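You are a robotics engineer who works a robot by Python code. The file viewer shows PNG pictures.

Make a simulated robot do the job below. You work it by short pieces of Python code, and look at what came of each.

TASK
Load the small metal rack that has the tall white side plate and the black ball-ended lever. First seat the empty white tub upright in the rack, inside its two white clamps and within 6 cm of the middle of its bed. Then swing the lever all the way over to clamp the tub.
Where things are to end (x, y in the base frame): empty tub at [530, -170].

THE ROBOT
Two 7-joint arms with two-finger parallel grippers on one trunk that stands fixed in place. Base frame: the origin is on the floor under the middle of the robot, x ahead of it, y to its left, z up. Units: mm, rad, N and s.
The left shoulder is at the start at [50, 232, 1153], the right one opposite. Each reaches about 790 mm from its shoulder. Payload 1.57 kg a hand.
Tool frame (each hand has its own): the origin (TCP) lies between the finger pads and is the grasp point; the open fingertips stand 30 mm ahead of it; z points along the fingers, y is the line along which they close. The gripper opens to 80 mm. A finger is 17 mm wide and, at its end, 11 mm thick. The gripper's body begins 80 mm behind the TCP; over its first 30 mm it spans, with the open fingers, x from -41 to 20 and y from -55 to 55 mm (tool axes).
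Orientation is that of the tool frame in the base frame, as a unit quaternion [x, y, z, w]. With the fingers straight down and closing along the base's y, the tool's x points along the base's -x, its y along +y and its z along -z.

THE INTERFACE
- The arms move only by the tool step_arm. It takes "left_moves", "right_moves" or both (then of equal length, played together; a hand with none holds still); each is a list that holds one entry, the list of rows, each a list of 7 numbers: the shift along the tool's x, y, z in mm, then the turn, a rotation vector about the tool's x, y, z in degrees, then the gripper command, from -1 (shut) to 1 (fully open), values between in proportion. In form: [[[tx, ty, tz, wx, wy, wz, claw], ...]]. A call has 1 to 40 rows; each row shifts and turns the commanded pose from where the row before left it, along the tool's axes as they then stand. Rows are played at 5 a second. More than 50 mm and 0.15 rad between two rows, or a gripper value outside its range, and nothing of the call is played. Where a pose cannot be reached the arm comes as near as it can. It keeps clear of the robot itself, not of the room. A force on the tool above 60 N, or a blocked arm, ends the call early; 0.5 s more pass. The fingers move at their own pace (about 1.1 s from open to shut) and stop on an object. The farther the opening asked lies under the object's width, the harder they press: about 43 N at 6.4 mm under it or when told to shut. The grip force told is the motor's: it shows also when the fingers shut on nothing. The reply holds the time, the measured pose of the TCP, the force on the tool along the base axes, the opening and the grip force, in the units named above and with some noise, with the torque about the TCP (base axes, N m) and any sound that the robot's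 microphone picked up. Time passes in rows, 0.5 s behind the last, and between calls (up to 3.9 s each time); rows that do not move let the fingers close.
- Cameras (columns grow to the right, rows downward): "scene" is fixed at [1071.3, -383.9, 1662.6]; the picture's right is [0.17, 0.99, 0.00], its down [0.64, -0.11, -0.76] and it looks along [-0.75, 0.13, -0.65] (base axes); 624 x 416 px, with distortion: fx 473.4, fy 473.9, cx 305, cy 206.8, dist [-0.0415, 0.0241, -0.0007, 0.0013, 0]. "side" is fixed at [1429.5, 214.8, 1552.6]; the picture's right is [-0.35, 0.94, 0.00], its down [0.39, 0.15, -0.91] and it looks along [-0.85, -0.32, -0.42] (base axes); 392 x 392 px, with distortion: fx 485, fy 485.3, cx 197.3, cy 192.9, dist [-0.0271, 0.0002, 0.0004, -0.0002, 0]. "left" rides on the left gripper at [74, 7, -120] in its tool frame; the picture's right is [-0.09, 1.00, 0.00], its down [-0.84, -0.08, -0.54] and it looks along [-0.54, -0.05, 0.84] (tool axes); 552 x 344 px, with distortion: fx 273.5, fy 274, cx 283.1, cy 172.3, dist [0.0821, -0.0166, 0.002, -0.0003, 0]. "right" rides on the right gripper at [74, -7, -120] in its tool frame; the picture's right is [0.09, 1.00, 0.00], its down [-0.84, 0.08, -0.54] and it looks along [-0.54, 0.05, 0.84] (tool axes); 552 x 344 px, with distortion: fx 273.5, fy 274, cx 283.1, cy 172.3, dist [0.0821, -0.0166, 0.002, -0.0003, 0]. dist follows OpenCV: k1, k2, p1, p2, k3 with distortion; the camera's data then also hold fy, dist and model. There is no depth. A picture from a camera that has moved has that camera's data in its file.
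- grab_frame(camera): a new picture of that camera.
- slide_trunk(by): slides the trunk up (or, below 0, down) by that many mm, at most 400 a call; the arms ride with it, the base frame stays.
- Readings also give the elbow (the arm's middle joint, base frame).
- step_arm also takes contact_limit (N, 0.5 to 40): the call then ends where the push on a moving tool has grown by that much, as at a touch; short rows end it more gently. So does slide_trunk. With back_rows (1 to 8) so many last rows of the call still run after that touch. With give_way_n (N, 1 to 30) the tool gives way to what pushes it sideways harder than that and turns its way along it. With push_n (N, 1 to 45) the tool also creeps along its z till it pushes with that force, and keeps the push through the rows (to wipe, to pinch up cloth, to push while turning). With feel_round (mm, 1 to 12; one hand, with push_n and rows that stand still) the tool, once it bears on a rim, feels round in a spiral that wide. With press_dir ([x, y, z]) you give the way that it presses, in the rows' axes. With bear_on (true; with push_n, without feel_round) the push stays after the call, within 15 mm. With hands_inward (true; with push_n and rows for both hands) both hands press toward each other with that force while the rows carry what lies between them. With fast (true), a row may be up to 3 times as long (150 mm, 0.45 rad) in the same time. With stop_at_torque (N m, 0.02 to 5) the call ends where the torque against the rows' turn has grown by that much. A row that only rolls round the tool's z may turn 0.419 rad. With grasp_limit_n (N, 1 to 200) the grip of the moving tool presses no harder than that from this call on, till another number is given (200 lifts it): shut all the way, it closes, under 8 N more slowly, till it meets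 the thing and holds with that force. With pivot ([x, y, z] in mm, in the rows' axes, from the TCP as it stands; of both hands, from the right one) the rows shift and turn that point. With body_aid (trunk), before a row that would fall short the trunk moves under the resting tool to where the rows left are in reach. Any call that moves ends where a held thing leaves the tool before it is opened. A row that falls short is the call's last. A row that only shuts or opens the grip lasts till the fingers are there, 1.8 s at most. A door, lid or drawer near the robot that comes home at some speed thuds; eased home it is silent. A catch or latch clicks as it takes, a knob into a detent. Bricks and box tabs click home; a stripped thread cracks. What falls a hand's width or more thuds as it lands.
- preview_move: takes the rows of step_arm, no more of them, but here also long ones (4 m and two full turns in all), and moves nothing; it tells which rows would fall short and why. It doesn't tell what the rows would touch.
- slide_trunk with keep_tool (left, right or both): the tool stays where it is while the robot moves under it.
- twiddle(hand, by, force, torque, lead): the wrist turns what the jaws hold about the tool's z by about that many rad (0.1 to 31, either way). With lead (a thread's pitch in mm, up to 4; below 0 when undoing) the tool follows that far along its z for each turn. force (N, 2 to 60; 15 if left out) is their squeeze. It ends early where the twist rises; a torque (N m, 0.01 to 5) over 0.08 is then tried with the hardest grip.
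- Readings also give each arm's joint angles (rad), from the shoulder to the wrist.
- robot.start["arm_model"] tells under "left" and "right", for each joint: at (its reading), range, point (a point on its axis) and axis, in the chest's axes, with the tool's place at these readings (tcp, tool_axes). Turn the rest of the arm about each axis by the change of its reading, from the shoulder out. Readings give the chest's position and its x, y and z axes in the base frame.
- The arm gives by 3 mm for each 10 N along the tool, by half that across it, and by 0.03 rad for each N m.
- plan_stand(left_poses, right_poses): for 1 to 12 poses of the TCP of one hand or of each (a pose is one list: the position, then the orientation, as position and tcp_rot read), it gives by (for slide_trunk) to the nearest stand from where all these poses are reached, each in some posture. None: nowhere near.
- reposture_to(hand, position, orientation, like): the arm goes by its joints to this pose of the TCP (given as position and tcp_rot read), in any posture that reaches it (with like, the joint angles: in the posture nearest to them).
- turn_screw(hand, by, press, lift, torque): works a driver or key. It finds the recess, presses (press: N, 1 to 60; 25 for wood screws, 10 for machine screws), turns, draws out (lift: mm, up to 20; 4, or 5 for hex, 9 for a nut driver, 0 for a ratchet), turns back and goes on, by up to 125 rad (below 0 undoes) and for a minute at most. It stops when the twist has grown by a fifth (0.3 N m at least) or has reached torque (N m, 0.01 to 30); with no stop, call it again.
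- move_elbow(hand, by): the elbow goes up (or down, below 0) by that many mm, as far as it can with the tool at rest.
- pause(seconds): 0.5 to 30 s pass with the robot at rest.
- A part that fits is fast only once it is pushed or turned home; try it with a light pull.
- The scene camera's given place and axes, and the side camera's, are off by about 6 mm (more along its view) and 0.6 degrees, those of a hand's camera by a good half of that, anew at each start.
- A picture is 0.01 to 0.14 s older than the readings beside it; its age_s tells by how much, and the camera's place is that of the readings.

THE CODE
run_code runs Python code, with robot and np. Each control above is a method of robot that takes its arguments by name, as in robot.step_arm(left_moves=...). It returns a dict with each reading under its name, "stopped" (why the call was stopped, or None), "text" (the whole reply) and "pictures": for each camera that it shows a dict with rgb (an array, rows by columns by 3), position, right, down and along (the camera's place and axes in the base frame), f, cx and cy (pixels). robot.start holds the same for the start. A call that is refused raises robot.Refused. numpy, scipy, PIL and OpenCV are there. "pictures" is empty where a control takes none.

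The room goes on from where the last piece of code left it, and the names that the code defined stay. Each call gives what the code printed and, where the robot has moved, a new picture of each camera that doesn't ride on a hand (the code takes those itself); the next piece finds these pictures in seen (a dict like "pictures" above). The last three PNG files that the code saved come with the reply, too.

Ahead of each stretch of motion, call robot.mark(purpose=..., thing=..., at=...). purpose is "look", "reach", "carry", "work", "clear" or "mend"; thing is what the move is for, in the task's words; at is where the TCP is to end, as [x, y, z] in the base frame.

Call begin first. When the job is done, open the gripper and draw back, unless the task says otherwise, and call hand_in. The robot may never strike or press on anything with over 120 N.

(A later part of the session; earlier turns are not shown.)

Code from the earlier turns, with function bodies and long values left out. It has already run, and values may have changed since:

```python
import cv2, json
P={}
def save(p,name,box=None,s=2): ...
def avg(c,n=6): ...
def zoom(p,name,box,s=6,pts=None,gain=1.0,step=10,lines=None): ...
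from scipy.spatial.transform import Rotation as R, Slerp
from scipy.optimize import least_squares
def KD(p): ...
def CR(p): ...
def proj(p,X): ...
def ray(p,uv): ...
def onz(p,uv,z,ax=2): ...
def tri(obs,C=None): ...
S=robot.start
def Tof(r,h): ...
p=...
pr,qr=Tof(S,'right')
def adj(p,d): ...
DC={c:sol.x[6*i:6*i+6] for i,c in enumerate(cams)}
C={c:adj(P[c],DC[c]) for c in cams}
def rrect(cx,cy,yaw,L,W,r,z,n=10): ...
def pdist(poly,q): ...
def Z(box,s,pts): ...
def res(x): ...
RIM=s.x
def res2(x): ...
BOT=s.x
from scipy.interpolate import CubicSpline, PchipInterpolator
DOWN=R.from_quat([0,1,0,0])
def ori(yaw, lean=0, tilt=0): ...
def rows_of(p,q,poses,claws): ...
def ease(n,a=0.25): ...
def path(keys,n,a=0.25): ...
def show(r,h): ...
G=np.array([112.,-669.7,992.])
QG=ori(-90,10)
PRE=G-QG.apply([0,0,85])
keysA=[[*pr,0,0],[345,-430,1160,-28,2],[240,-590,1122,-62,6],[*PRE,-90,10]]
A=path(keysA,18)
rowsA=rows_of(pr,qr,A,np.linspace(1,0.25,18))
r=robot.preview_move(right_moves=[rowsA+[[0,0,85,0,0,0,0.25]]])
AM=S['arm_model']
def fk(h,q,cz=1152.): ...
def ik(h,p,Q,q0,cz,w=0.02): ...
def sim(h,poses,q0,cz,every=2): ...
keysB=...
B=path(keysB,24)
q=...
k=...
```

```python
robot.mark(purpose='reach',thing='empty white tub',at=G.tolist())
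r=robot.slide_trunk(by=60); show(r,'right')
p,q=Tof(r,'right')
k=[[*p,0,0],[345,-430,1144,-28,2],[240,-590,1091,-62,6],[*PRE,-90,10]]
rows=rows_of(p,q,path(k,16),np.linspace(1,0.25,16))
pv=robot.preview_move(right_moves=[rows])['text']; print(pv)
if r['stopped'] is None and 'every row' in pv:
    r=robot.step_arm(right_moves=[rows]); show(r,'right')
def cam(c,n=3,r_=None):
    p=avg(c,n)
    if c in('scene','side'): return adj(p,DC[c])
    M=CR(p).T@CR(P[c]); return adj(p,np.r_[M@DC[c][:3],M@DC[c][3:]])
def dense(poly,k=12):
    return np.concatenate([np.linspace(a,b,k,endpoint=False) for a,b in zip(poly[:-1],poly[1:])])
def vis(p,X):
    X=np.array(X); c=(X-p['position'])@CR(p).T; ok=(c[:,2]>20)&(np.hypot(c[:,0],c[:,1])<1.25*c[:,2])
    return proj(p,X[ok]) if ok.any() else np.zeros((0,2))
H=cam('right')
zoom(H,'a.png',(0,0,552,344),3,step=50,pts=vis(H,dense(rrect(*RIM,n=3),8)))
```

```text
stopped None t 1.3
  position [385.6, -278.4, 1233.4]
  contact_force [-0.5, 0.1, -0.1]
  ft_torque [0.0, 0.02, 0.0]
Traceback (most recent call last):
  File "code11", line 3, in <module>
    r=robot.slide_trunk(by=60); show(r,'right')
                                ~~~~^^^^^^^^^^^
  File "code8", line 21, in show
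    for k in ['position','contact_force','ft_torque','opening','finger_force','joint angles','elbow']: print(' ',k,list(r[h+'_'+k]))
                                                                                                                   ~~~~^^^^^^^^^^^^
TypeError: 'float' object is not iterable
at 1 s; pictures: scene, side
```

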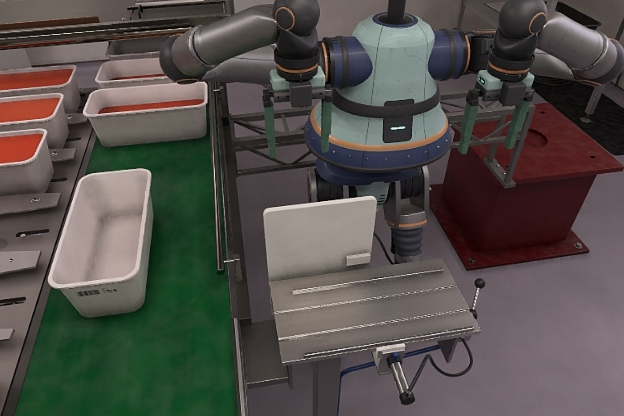

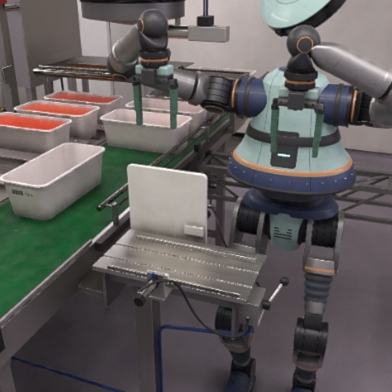

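```python
def show(r,h):
    print('stopped',r['stopped'],'t',r['t'],[l for l in r['text'].split('\n') if 'sound' in l or 'hear' in l or 'short' in l])
    for k in ['position','contact_force','ft_torque','opening','finger_force','joint angles','elbow']: print(' ',k,r.get(h+'_'+k))
    print('  zyx',(R.from_quat(r[h+'_tcp_rot'])*DOWN.inv()).as_euler('ZYX',degrees=True),'chest',r.get('chest position'))
def cam(c,n=3):
    p=avg(c,n)
    if c in('scene','side'): return adj(p,DC[c])
    M=CR(p).T@CR(P[c]); return adj(p,np.r_[M@DC[c][:3],M@DC[c][3:]])
def dense(poly,k=12):
    return np.concatenate([np.linspace(a,b,k,endpoint=False) for a,b in zip(poly[:-1],poly[1:])])
def vis(p,X):
    X=np.array(X); c=(X-p['position'])@CR(p).T; ok=(c[:,2]>20)&(np.hypot(c[:,0],c[:,1])<1.25*c[:,2])
    return proj(p,X[ok]) if ok.any() else np.zeros((0,2))
print(r['text'])
p,q=Tof(r,'right')
k=[[*p,0,0],[345,-430,1144,-28,2],[240,-590,1091,-62,6],[*PRE,-90,10]]
rows=rows_of(p,q,path(k,17),np.linspace(1,0.25,17))
pv=robot.preview_move(right_moves=[rows])['text']; print(pv)
if r['stopped'] is None and 'every row' in pv:
    r=robot.step_arm(right_moves=[rows]); show(r,'right')
H=cam('right')
zoom(H,'a.png',(0,0,552,344),3,step=50,pts=vis(H,dense(rrect(*RIM,n=3),8)))
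```

```text
t: 1.3
left_position: [405.1, 66.4, 1212.2]
left_tcp_rot: [0.0, 1.0, 0.0, 0.0]
left_contact_force: [-0.1, -0.5, 0.1]
left_ft_torque: [0.01, 0.02, -0.01]
left_opening: 79.9
left_finger_force: 0.1
left_joint angles: [1.847, 0.328, -1.218, 1.534, -1.3, 2.009, -1.827]
left_elbow: [322.7, 308.0, 1298.1]
right_position: [385.6, -278.4, 1233.4]
right_tcp_rot: [0.002, 1.0, 0.0, 0.0]
right_contact_force: [-0.5, 0.1, -0.1]
right_ft_torque: [0.0, 0.02, 0.0]
right_opening: 80.0
right_finger_force: 0.0
right_joint angles: [2.138, 0.955, -1.525, 1.721, -1.14, 2.009, -2.267]
right_elbow: [206.1, -463.6, 1312.5]
trunk travel left (down, up): [-381.0, 61.0]
chest position: [0.8, -0.8, 1212.6]
chest axes: [[1.0, 0.0, -0.0002], [0.0, 1.0, 0.0001], [0.0002, -0.0001, 1.0]]
every row is in reach
stopped None t 5.2 []
  position [94.7, -669.7, 1075.5]
  contact_force [-0.8, 0.4, -0.4]
  ft_torque [0.01, 0.0, -0.03]
  opening 49.8
  finger_force 0.0
  joint angles [1.597, 2.292, -1.346, 1.546, -1.475, 1.686, -2.3]
  elbow [-132.1, -465.7, 1213.6]
  zyx [-89.9  -0.   10.1] chest [0.5, -0.7, 1212.9]
at 5 s; pictures: scene, side, a.png
```

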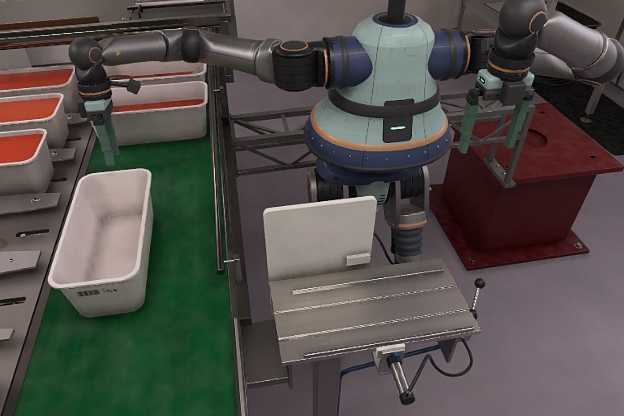

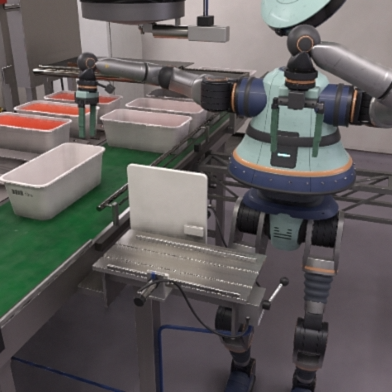

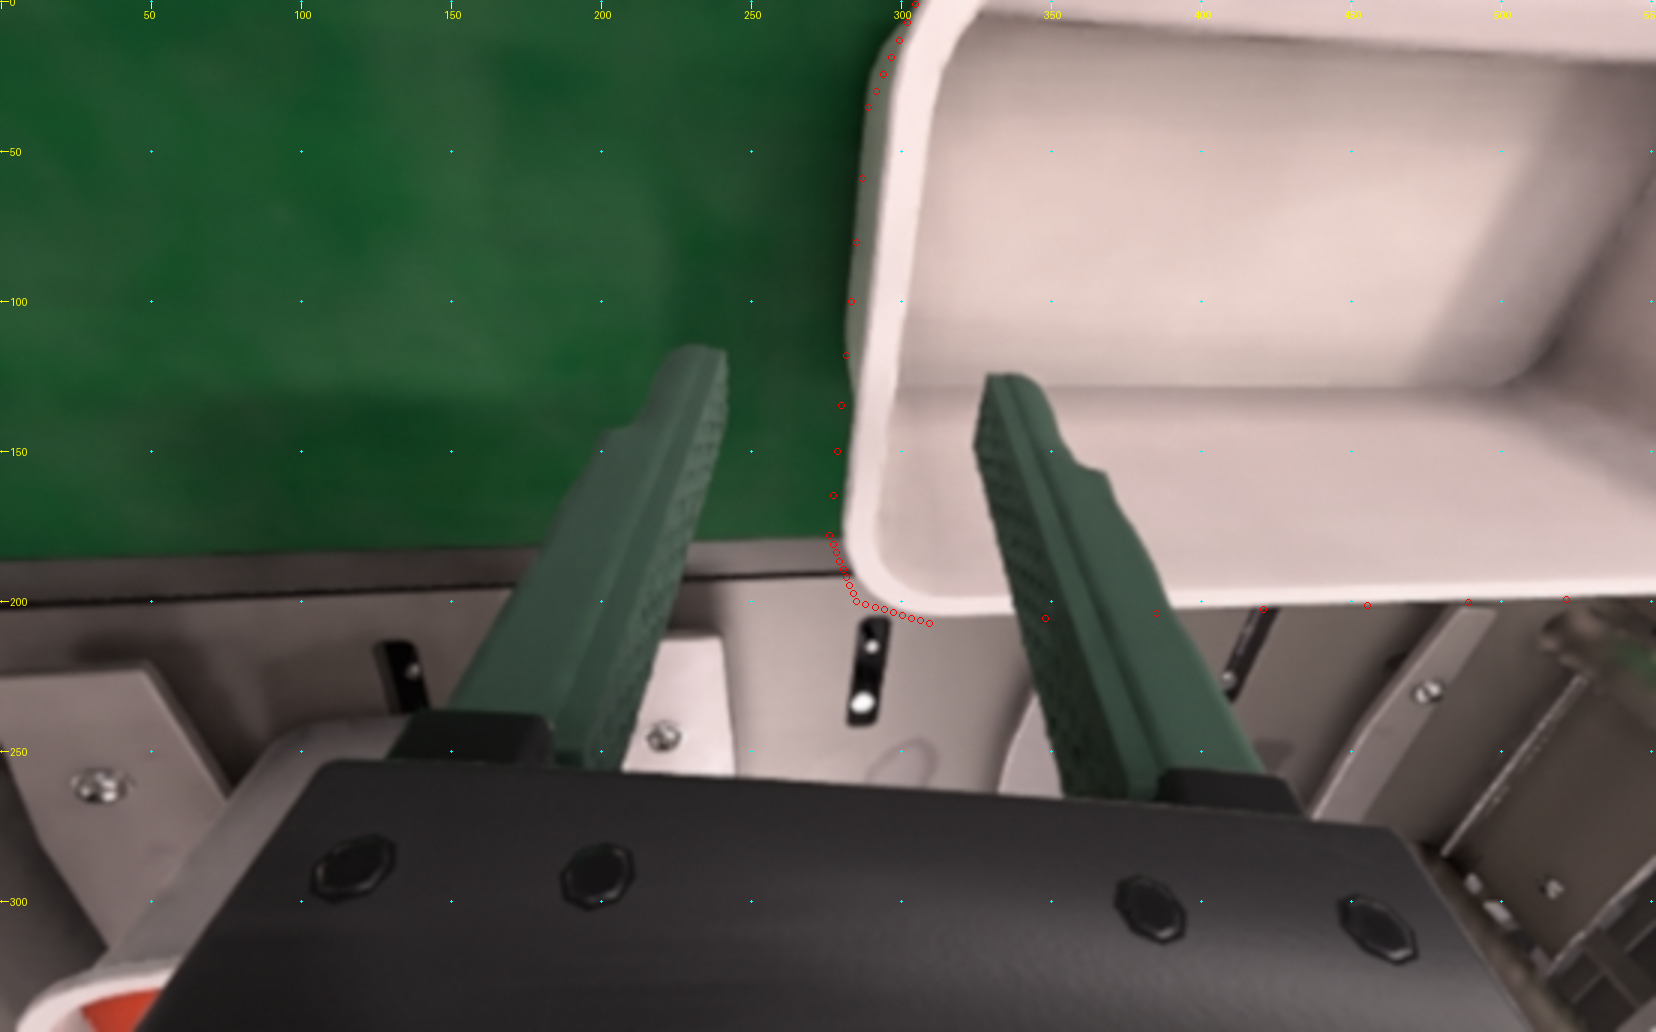

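```python
for uv in Z((0,0),3,[(890,110),(868,310),(846,510),(932,110),(903,310),(878,510),(960,614),(1300,605),(1640,595),(960,597),(1300,588),(1100,24),(1640,61)]):
    print(np.array(uv),onz(H,uv,1017),onz(H,uv,1015))
for uv in Z((0,0),3,[(868,90),(846,320)]): print(onz(H,uv,903))
Sc=cam('scene');Sd=cam('side')
p,q=Tof(r,'right')
tp=[p+q.apply([sx,sy,30]) for sx in(-8.5,8.5) for sy in (-36,-25,25,36)]
zoom(Sc,'a.png',(70,90,160,200),9,pts=proj(Sc,tp))
zoom(Sd,'b.png',(50,90,120,160),12,pts=proj(Sd,tp))
zoom(H,'c.png',(190,90,380,200),7,pts=proj(H,tp))
```

```text
[296.2  36.2] [ 108.4 -619.2 1017. ] [ 108.9 -619.4 1015. ]
[288.8 102.8] [ 108.3 -659.  1017. ] [ 108.7 -659.7 1015. ]
[281.5 169.5] [ 108.1 -712.4 1017. ] [ 108.5 -713.7 1015. ]
[310.2  36.2] [ 116.9 -618.6 1017. ] [ 117.5 -618.9 1015. ]
[300.5 102.8] [ 116.4 -658.8 1017. ] [ 116.9 -659.4 1015. ]
[292.2 169.5] [ 116.7 -712.6 1017. ] [ 117.2 -713.9 1015. ]
[319.5 204.2] [ 145.5 -749.4 1017. ] [ 146.4 -751.1 1015. ]
[432.8 201.2] [ 257.3 -750.8 1017. ] [ 259.4 -752.5 1015. ]
[546.2 197.8] [ 381.3 -751.2 1017. ] [ 384.9 -752.9 1015. ]
[319.5 198.5] [ 144.4 -743.  1017. ] [ 145.3 -744.6 1015. ]
[432.8 195.5] [ 254.3 -743.9 1017. ] [ 256.4 -745.6 1015. ]
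[366.2   7.5] [ 147.8 -602.3 1017. ] [ 148.7 -602.3 1015. ]
[546.2  19.8] [ 270.2 -602.  1017. ] [ 272.5 -602.1 1015. ]
[ 127.3 -627.8  903. ]
[ 126.9 -702.4  903. ]
at 5 s; pictures: a.png, b.png, c.png
```

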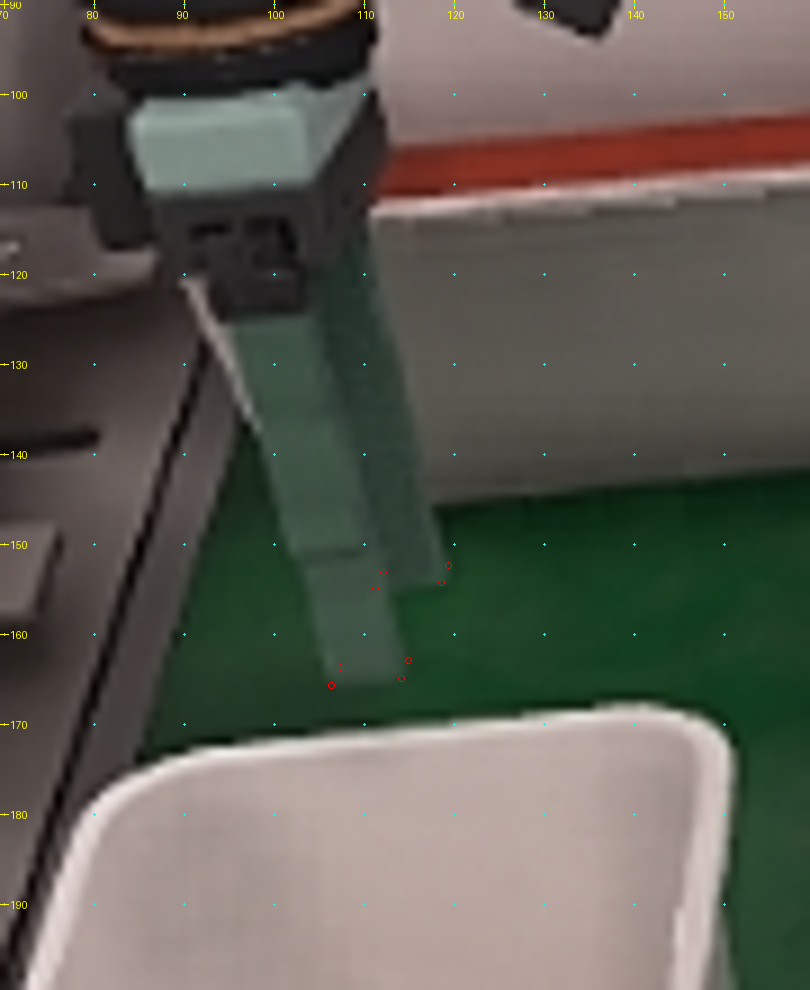

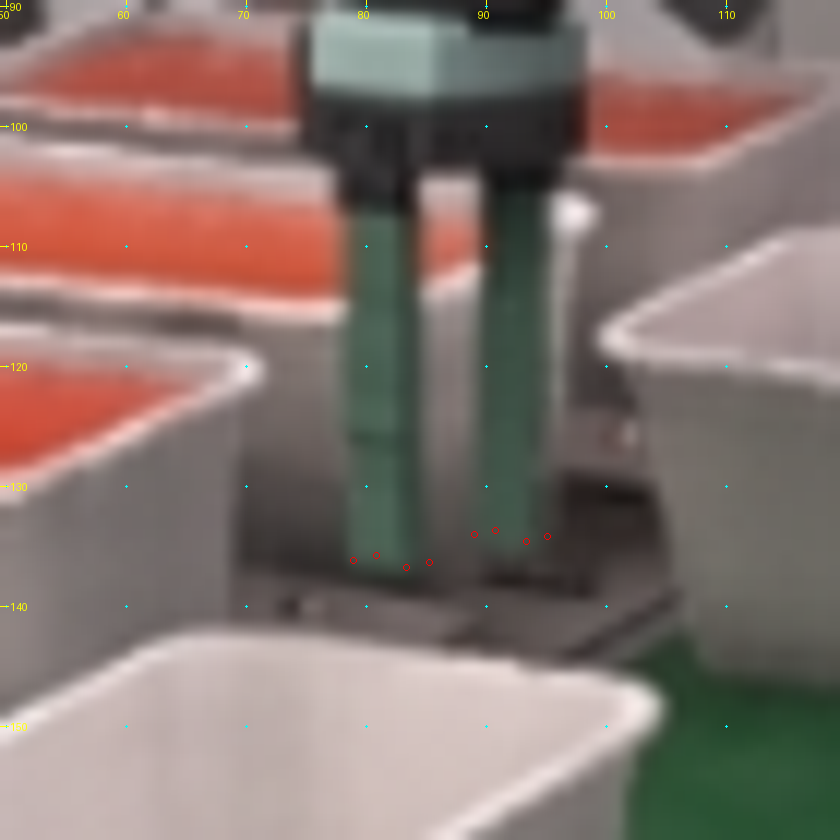

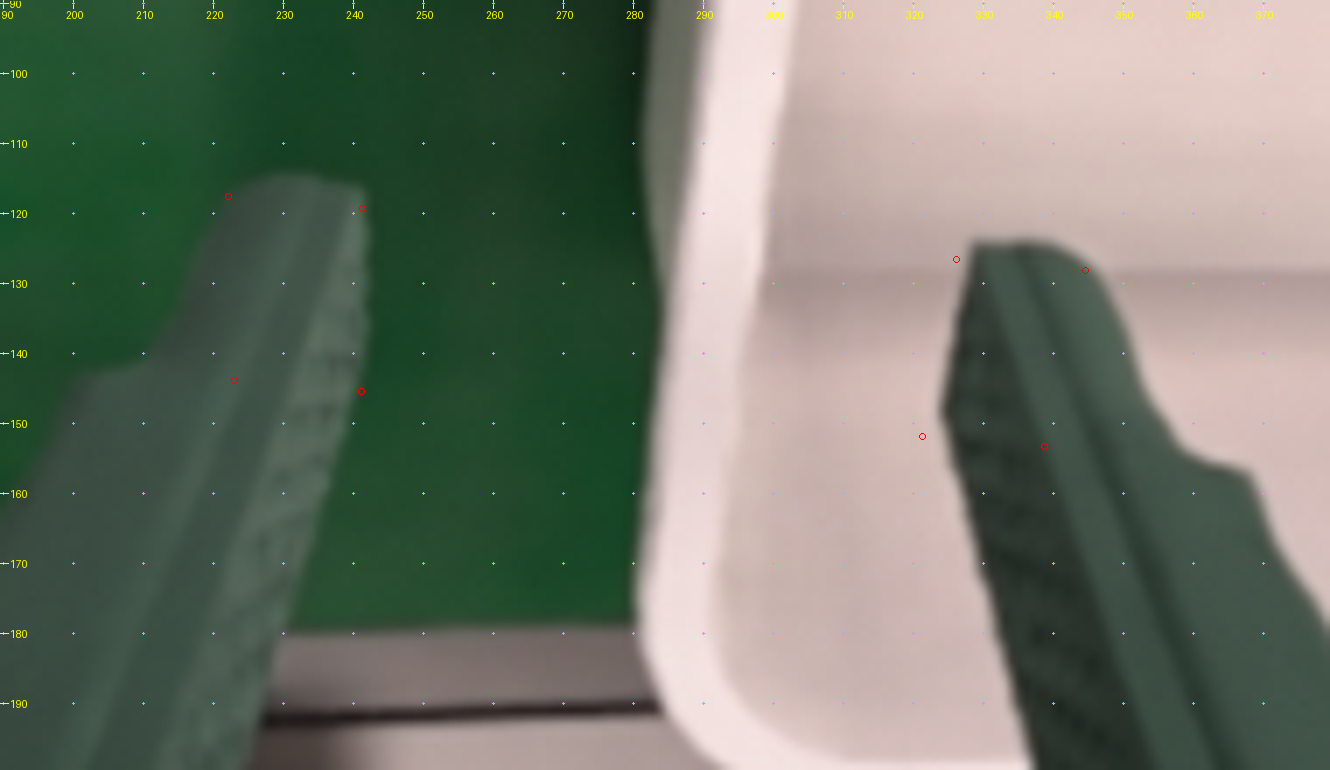

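```python
G=np.array([116.3,-669.7,990.])
robot.mark(purpose='reach',thing='empty white tub',at=G.tolist())
p,q=Tof(r,'right')
poses=[(p+(G-p)*s,QG) for s in ease(6,0.3)]
rows=rows_of(p,q,poses,[.25,.25,.2,.1,0,-.1])
r=robot.step_arm(right_moves=[rows]); show(r,'right')
p,q=Tof(r,'right')
if r['stopped'] is None and np.linalg.norm(p-G)<4 and np.linalg.norm(r['right_contact_force'])<4:
    r=robot.step_arm(right_moves=[[[0,0,0,0,0,0,-1],[0,0,0,0,0,0,-1]]]); show(r,'right')
H=cam('right');Sc=cam('scene');Sd=cam('side')
zoom(H,'a.png',(0,0,552,344),2,step=50)
zoom(Sc,'b.png',(30,130,180,330),5,lines=[proj(Sc,rrect(*RIM)),proj(Sc,rrect(*RIM[:3],*BOT))])
```

```text
stopped None t 6.6 []
  position [119.0, -669.7, 990.4]
  contact_force [0.1, 0.6, -0.4]
  ft_torque [0.03, -0.01, 0.03]
  opening 36.4
  finger_force 0.0
  joint angles [1.679, 2.265, -1.635, 1.562, -1.525, 1.457, -2.279]
  elbow [-121.4, -472.7, 1192.5]
  zyx [-89.9   0.2   9.9] chest [0.6, -0.7, 1212.8]
stopped None t 7.6 []
  position [119.1, -669.7, 990.2]
  contact_force [-0.3, -0.7, 0.1]
  ft_torque [0.02, 0.02, -0.01]
  opening 9.9
  finger_force 42.5
  joint angles [1.679, 2.267, -1.637, 1.564, -1.525, 1.457, -2.279]
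  elbow [-121.4, -472.7, 1192.5]
  zyx [-89.9   0.2  10.1] chest [0.6, -0.8, 1212.8]
at 8 s; pictures: scene, side, a.png, b.png
```

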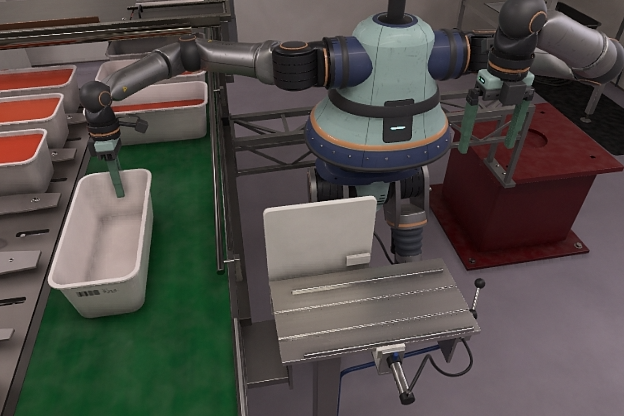

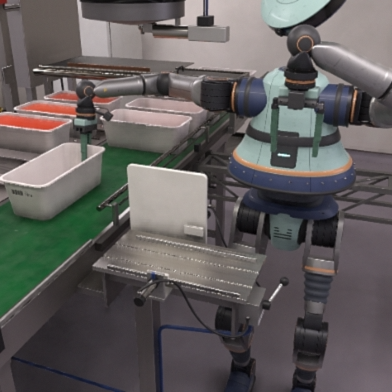

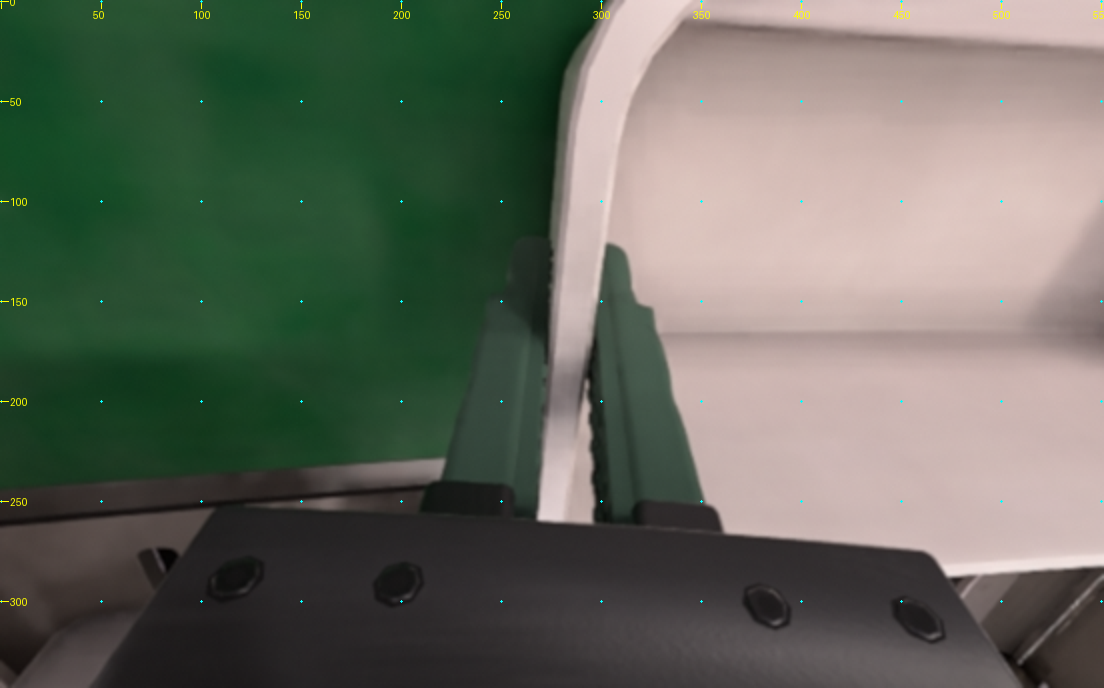

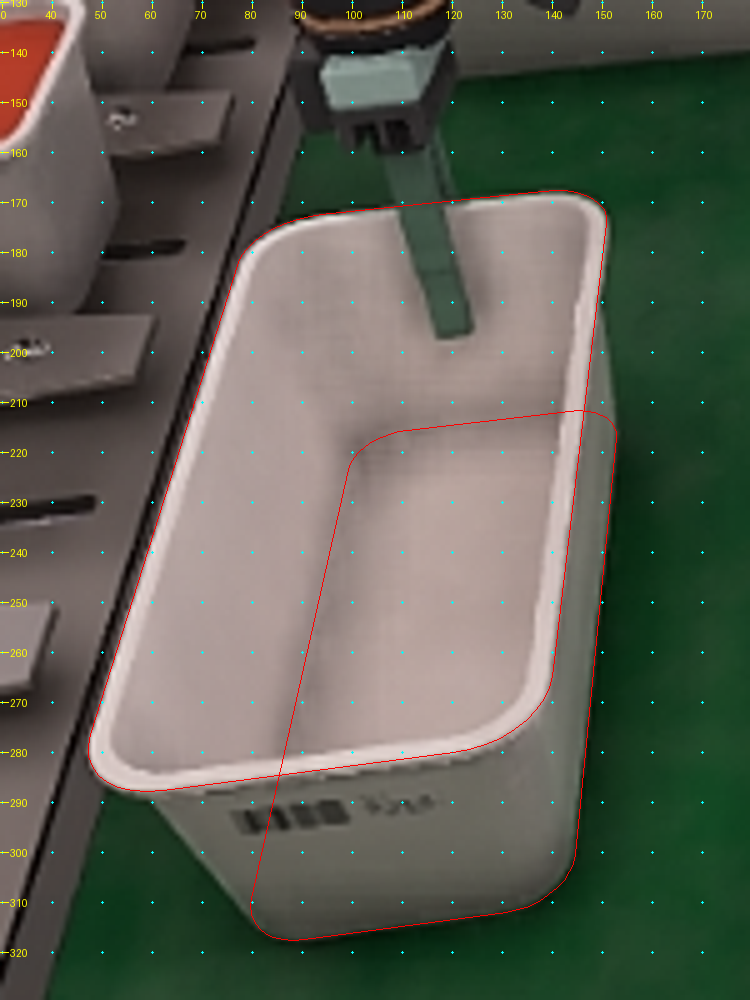

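```python
robot.mark(purpose='carry',thing='empty white tub',at=[535,-330,1010])
p,q=Tof(r,'right'); Gm,QGm=p.copy(),q
poses=path([[*p,-90,10],[124,-669,1050,-90,12],[150,-667,1110,-87,12.5]],8,0.3)
r=robot.step_arm(right_moves=[rows_of(p,QG,poses,-1)]); show(r,'right')
CMD=poses[-1]
# tub model in its own frame (origin: middle of base)
TR=rrect(0,0,0,350,164.5,32,117); TB=rrect(0,0,0,310,128,25,0)
T0=np.array([284.5,-669.3,899.6])
def tubpose(p,q):
    D=q*QGm.inv(); return p+D.apply(T0-Gm),D
H=cam('right');Sc=cam('scene');Sd=cam('side')
p,q=Tof(r,'right'); tp_,tq=tubpose(p,q)
zoom(H,'a.png',(0,0,552,344),2,step=50)
zoom(Sc,'b.png',(0,80,200,300),5,lines=[proj(Sc,tq.apply(X)+tp_) for X in (TR,TB)])
zoom(Sd,'c.png',(0,70,140,220),7,lines=[proj(Sd,tq.apply(X)+tp_) for X in (TR,TB)])
```

```text
stopped None t 9.6 []
  position [150.4, -668.0, 1108.8]
  contact_force [0.2, -0.7, -1.3]
  ft_torque [-0.02, 0.26, 0.02]
  opening 10.0
  finger_force 42.9
  joint angles [1.581, 2.142, -1.229, 1.487, -1.463, 1.754, -2.246]
  elbow [-91.5, -486.9, 1218.3]
  zyx [-87.1   0.2  12.4] chest [-0.9, 0.2, 1212.4]
at 10 s; pictures: scene, side, a.png, b.png, c.png
```

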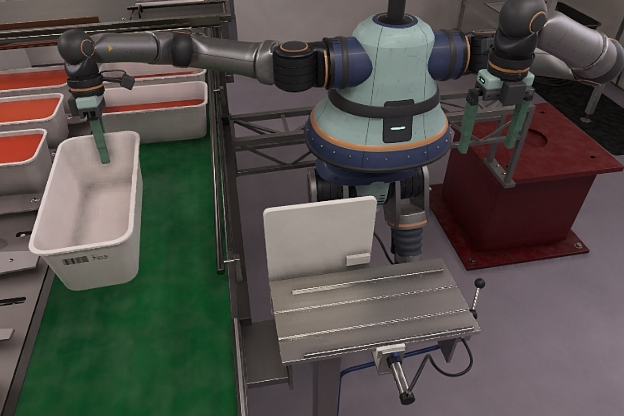

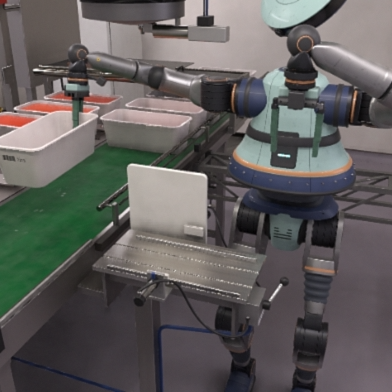

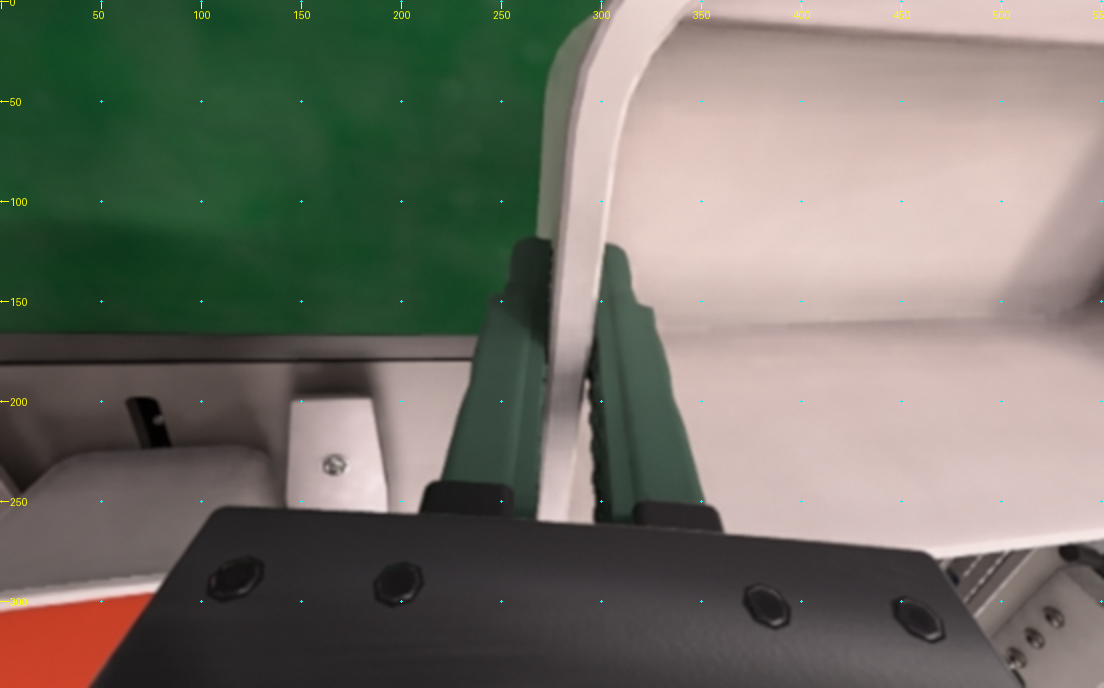

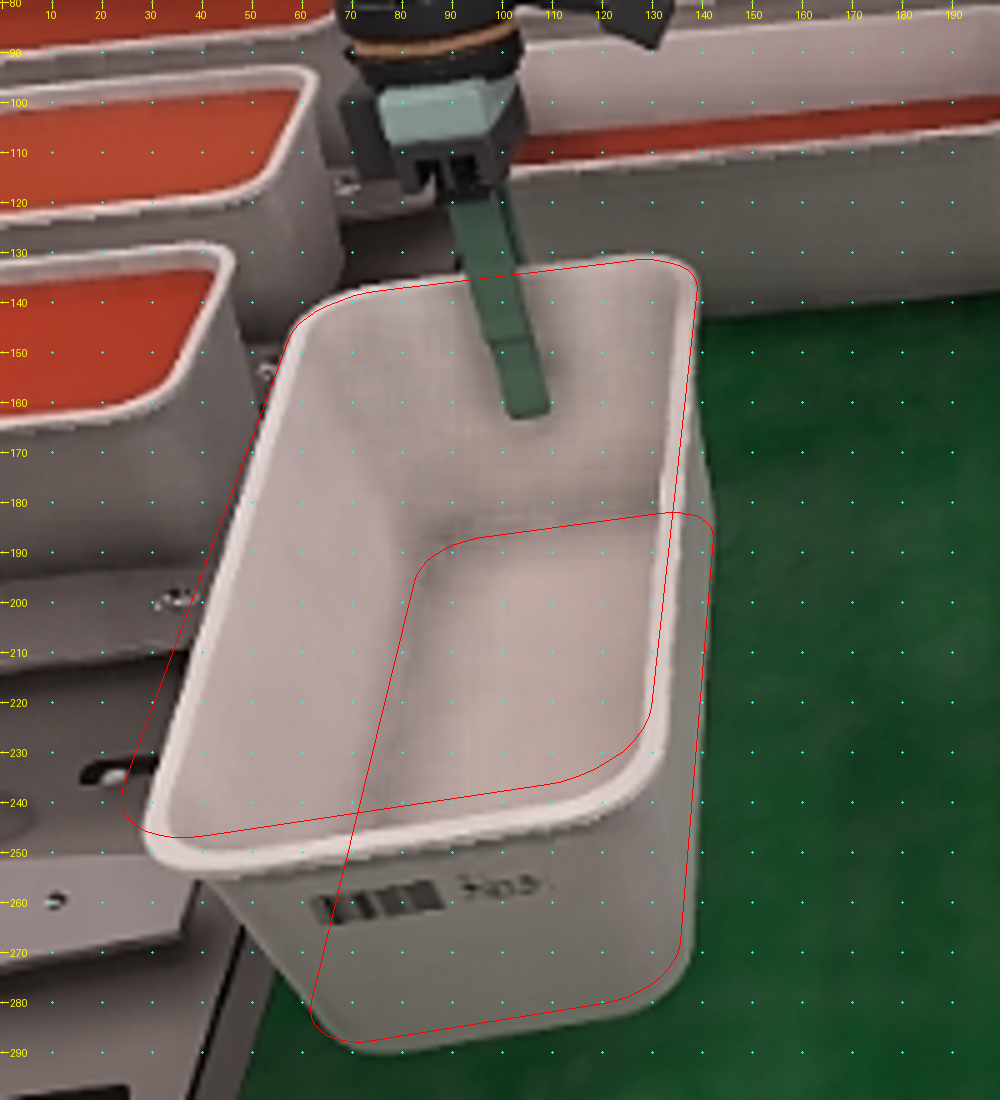

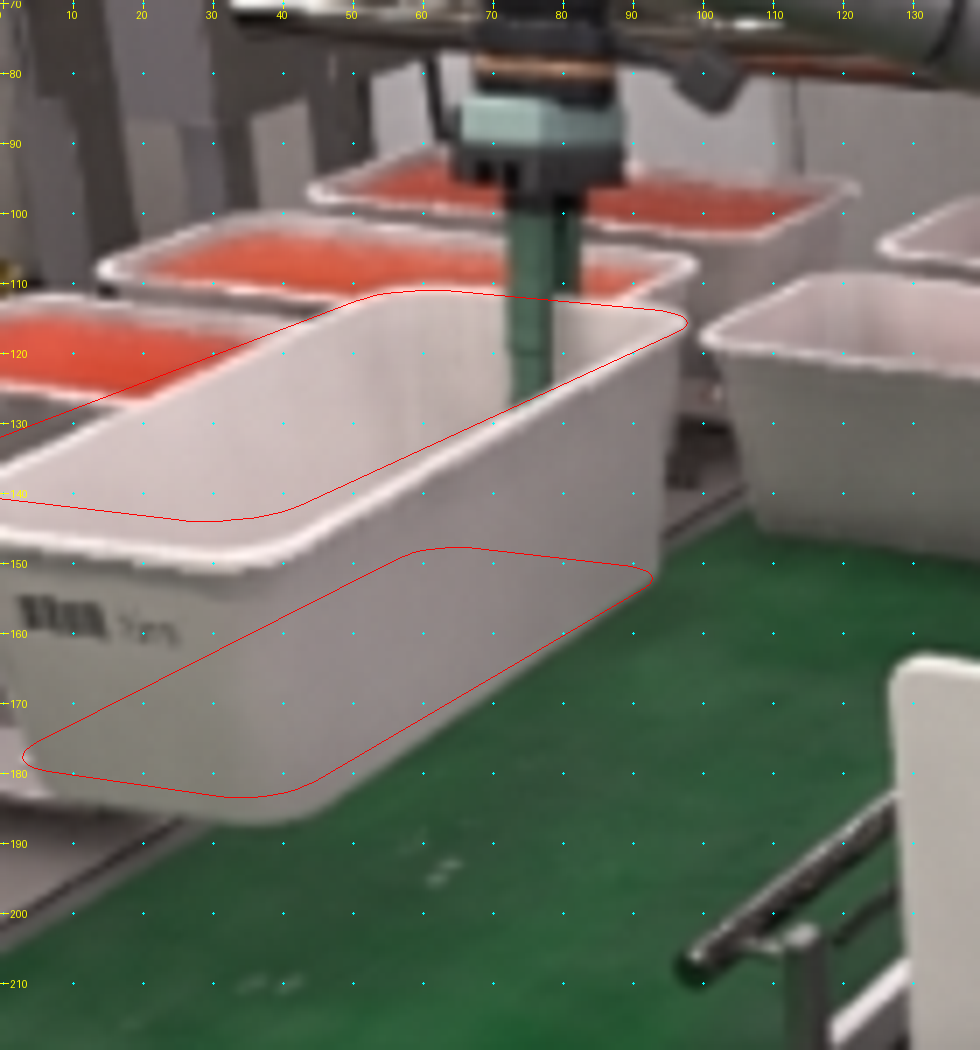

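```python
def fit(obs,t0,q0):
    def f(x):
        t=t0+x[:3]; Q=R.from_rotvec(x[3:])*q0; out=list(x[:3]/30)+list(x[3:]/.1)
        for c,X,pts in obs:
            poly=proj(c,dense(Q.apply(X)+t,3)); out+=[pdist(poly,np.array(u)) for u in pts]
        return out
    s=least_squares(f,np.zeros(6),x_scale=[1,1,1,.005,.005,.005]); print('res',np.array(s.fun[6:]))
    return t0+s.x[:3],R.from_rotvec(s.x[3:])*q0
tt,tQ=fit([(Sc,TR,Z((0,80),5,[(380,289),(600,262),(698,285),(686,480),(668,720),(640,793),(450,840),(230,869),(145,835),(210,600),(285,350)])),
(Sc,TB,Z((0,80),5,[(390,1053),(600,1017),(690,965),(704,720)])),
(Sd,TR,Z((0,70),7,[(430,290),(640,307),(688,324),(450,465),(240,570),(50,553),(150,402)])),
(Sd,TB,Z((0,70),7,[(100,808),(260,825),(480,697),(650,582)]))],tp_,tq)
print(tt,tQ.as_euler('ZYX',degrees=True))
rel_t=q.inv().apply(tt-p); rel_q=q.inv()*tQ
def hand_for(t,Q): 
    h=Q*rel_q.inv(); return np.array(t)-h.apply(rel_t),h
hp,hq=hand_for([535.2,-165,919.3],R.from_euler('z',90,degrees=True)); print(hp,(hq*DOWN.inv()).as_euler('ZYX',degrees=True))
keysC=[[*CMD[0],-87,12.5],[290,-640,1112,-64,12.7],[410,-580,1110,-42,12.8],[510,-465,1100,-17,12.9],[535,-370,1075,-3,13],[535,-334,1040,0,13]]
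posesC=path(keysC,22)
boxes={'plate':([403,-352,880],[425,-133,1104]),'farclamp':([632,-192,900],[780,-138,980]),'guide':([-600,-455,900],[420,-395,975]),'bed':([420,-350,880],[612,25,930])}
surf=np.concatenate([dense(TB+(TR-TB)*s,25) for s in np.linspace(0,1,8)])
for i,(pp,qq) in enumerate(posesC):
    X=pp+qq.apply(rel_t+rel_q.apply(surf))
    print(i,pp,{k:round(float(np.linalg.norm(np.maximum(0,np.maximum(np.array(a)-X,X-np.array(b))),axis=1).min())) for k,(a,b) in boxes.items()},'cam',pp+qq.apply([74,-7,-120]))
rowsC=rows_of(*CMD,posesC,-1)
print(robot.preview_move(right_moves=[rowsC])['text'])
print(tri({'scene':(133.5,80),'side':(106,80)},{'scene':Sc,'side':Sd})-p)
```

```text
res [-0.7  0.2 -0.2  0.2  0.1  0.6  0.1 -0.1 -0.6 -0.3  0.2 -0.3 -2.5  1.   0.9 -0.6  0.2 -0.2 -0.6  0.3  0.8 -0.5  0.1 -0.9 -1.  -0.6]
[ 311.5 -662.  1016.2] [ 2.8  0.7 -1.2]
[ 535.3 -327.2 1010. ] [ 0.1  1.4 13. ]
0 [ 153.3 -666.8 1110.1] {'plate': 217, 'farclamp': 434, 'guide': 140, 'bed': 252} cam [ 116.  -595.  1225.7]
1 [ 163.1 -666.1 1110.4] {'plate': 209, 'farclamp': 423, 'guide': 133, 'bed': 245} cam [ 123.8 -595.2 1226. ]
2 [ 179.3 -664.4 1110.7] {'plate': 197, 'farclamp': 405, 'guide': 121, 'bed': 231} cam [ 136.8 -595.4 1226.4]
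3 [ 201.6 -661.  1111.2] {'plate': 180, 'farclamp': 380, 'guide': 107, 'bed': 212} cam [ 154.9 -594.8 1226.8]
4 [ 230.  -655.5 1111.6] {'plate': 159, 'farclamp': 348, 'guide': 90, 'bed': 188} cam [ 178.  -593.3 1227.2]
5 [ 263.9 -647.2 1111.9] {'plate': 137, 'farclamp': 309, 'guide': 74, 'bed': 158} cam [ 205.9 -590.5 1227.5]
6 [ 297.  -637.9 1112. ] {'plate': 117, 'farclamp': 272, 'guide': 63, 'bed': 131} cam [ 233.6 -587.3 1227.5]
7 [ 330.2 -625.6 1111.7] {'plate': 99, 'farclamp': 234, 'guide': 54, 'bed': 107} cam [ 262.  -581.6 1227.2]
8 [ 362.6 -609.8 1111.2] {'plate': 84, 'farclamp': 195, 'guide': 49, 'bed': 91} cam [ 290.3 -573.  1226.7]
9 [ 393.1 -591.7 1110.5] {'plate': 70, 'farclamp': 158, 'guide': 46, 'bed': 87} cam [ 317.4 -562.4 1226. ]
10 [ 420.5 -572.  1109.6] {'plate': 59, 'farclamp': 123, 'guide': 44, 'bed': 86} cam [ 342.3 -550.4 1225.1]
11 [ 447.6 -548.5 1108.2] {'plate': 50, 'farclamp': 90, 'guide': 43, 'bed': 85} cam [ 367.5 -535.1 1223.6]
12 [ 473.2 -521.9 1106.1] {'plate': 44, 'farclamp': 60, 'guide': 42, 'bed': 83} cam [ 392.1 -516.8 1221.5]
13 [ 494.9 -493.2 1103.3] {'plate': 39, 'farclamp': 35, 'guide': 46, 'bed': 80} cam [ 413.7 -496.3 1218.7]
14 [ 510.5 -463.7 1099.8] {'plate': 35, 'farclamp': 29, 'guide': 51, 'bed': 77} cam [ 430.  -474.5 1215.2]
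15 [ 522.6 -430.9 1094.2] {'plate': 31, 'farclamp': 24, 'guide': 55, 'bed': 72} cam [ 443.5 -449.5 1209.6]
16 [ 532.  -396.3 1085.2] {'plate': 29, 'farclamp': 17, 'guide': 64, 'bed': 63} cam [ 454.8 -422.  1200.6]
17 [ 535.  -370.7 1075.3] {'plate': 28, 'farclamp': 19, 'guide': 74, 'bed': 53} cam [ 459.3 -400.5 1190.7]
18 [ 535.  -353.6 1063. ] {'plate': 28, 'farclamp': 25, 'guide': 81, 'bed': 41} cam [ 460.2 -385.6 1178.4]
19 [ 535.  -342.4 1050.7] {'plate': 27, 'farclamp': 27, 'guide': 85, 'bed': 28} cam [ 460.7 -375.6 1166.1]
20 [ 535.  -336.1 1042.7] {'plate': 27, 'farclamp': 27, 'guide': 88, 'bed': 20} cam [ 460.9 -369.7 1158.1]
21 [ 535. -334. 1040.] {'plate': 27, 'farclamp': 27, 'guide': 89, 'bed': 18} cam [ 461.  -367.8 1155.3]
every row is in reach
[-43.8  89.7 128.7]
at 10 s; pictures: scene, side
```

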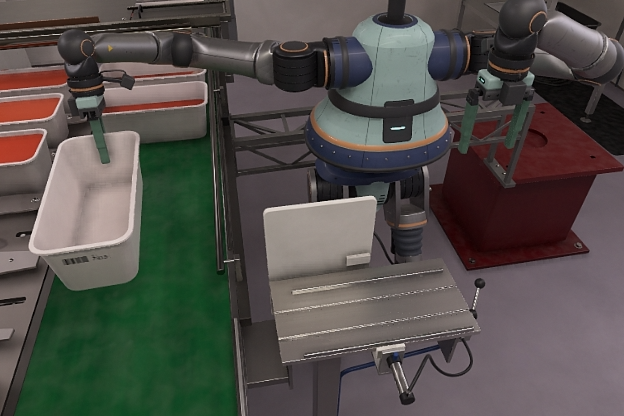

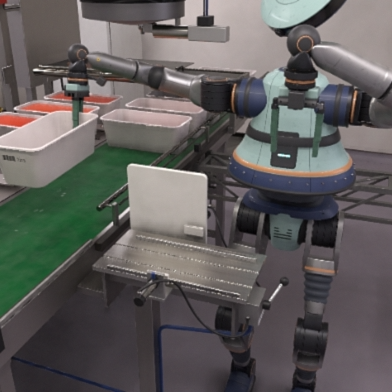

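```python
keysC=[[*CMD[0],-87,12.5],[290,-640,1122,-64,12.7],[410,-580,1124,-42,12.8],[511,-465,1118,-16,12.9],[535,-365,1095,-2,13],[535,-329,1040,0,13]]
posesC=path(keysC,23)
print({k:round(float(min(np.linalg.norm(np.maximum(0,np.maximum(np.array(a)-X,X-np.array(b))),axis=1).min() for X in [pp+qq.apply(rel_t+rel_q.apply(surf)) for pp,qq in posesC]))) for k,(a,b) in boxes.items()})
rowsC=rows_of(*CMD,posesC,-1)
pv=robot.preview_move(right_moves=[rowsC])['text']; print(pv)
if 'every row' in pv:
    robot.mark(purpose='carry',thing='empty white tub',at=[535,-328,1010])
    r=robot.step_arm(right_moves=[rowsC]); show(r,'right'); CMD=posesC[-1]
H=cam('right');Sc=cam('scene');Sd=cam('side');L=cam('left')
p,q=Tof(r,'right'); tt,tQ=p+q.apply(rel_t),q*rel_q
zoom(H,'a.png',(0,0,552,344),2,step=50)
zoom(Sc,'b.png',(250,170,500,400),5,lines=[proj(Sc,tQ.apply(X)+tt) for X in (TR,TB)])
zoom(L,'c.png',(0,50,320,240),5,step=20,lines=[proj(L,dense(tQ.apply(X)+tt,5)) for X in (TR,TB)])
```

```text
{'plate': 27, 'farclamp': 27, 'guide': 57, 'bed': 18}
every row is in reach
stopped None t 14.4 []
  position [534.9, -328.6, 1038.6]
  contact_force [0.1, 0.1, -2.0]
  ft_torque [-0.33, 0.0, 0.0]
  opening 10.0
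  finger_force 43.0
  joint angles [1.407, 0.827, -1.159, 1.161, -1.573, 1.719, -2.81]
  elbow [262.0, -436.7, 1184.7]
  zyx [-0.2  0.  13.1] chest [-0.0, -0.6, 1213.6]
at 14 s; pictures: scene, side, a.png, b.png, c.png
```

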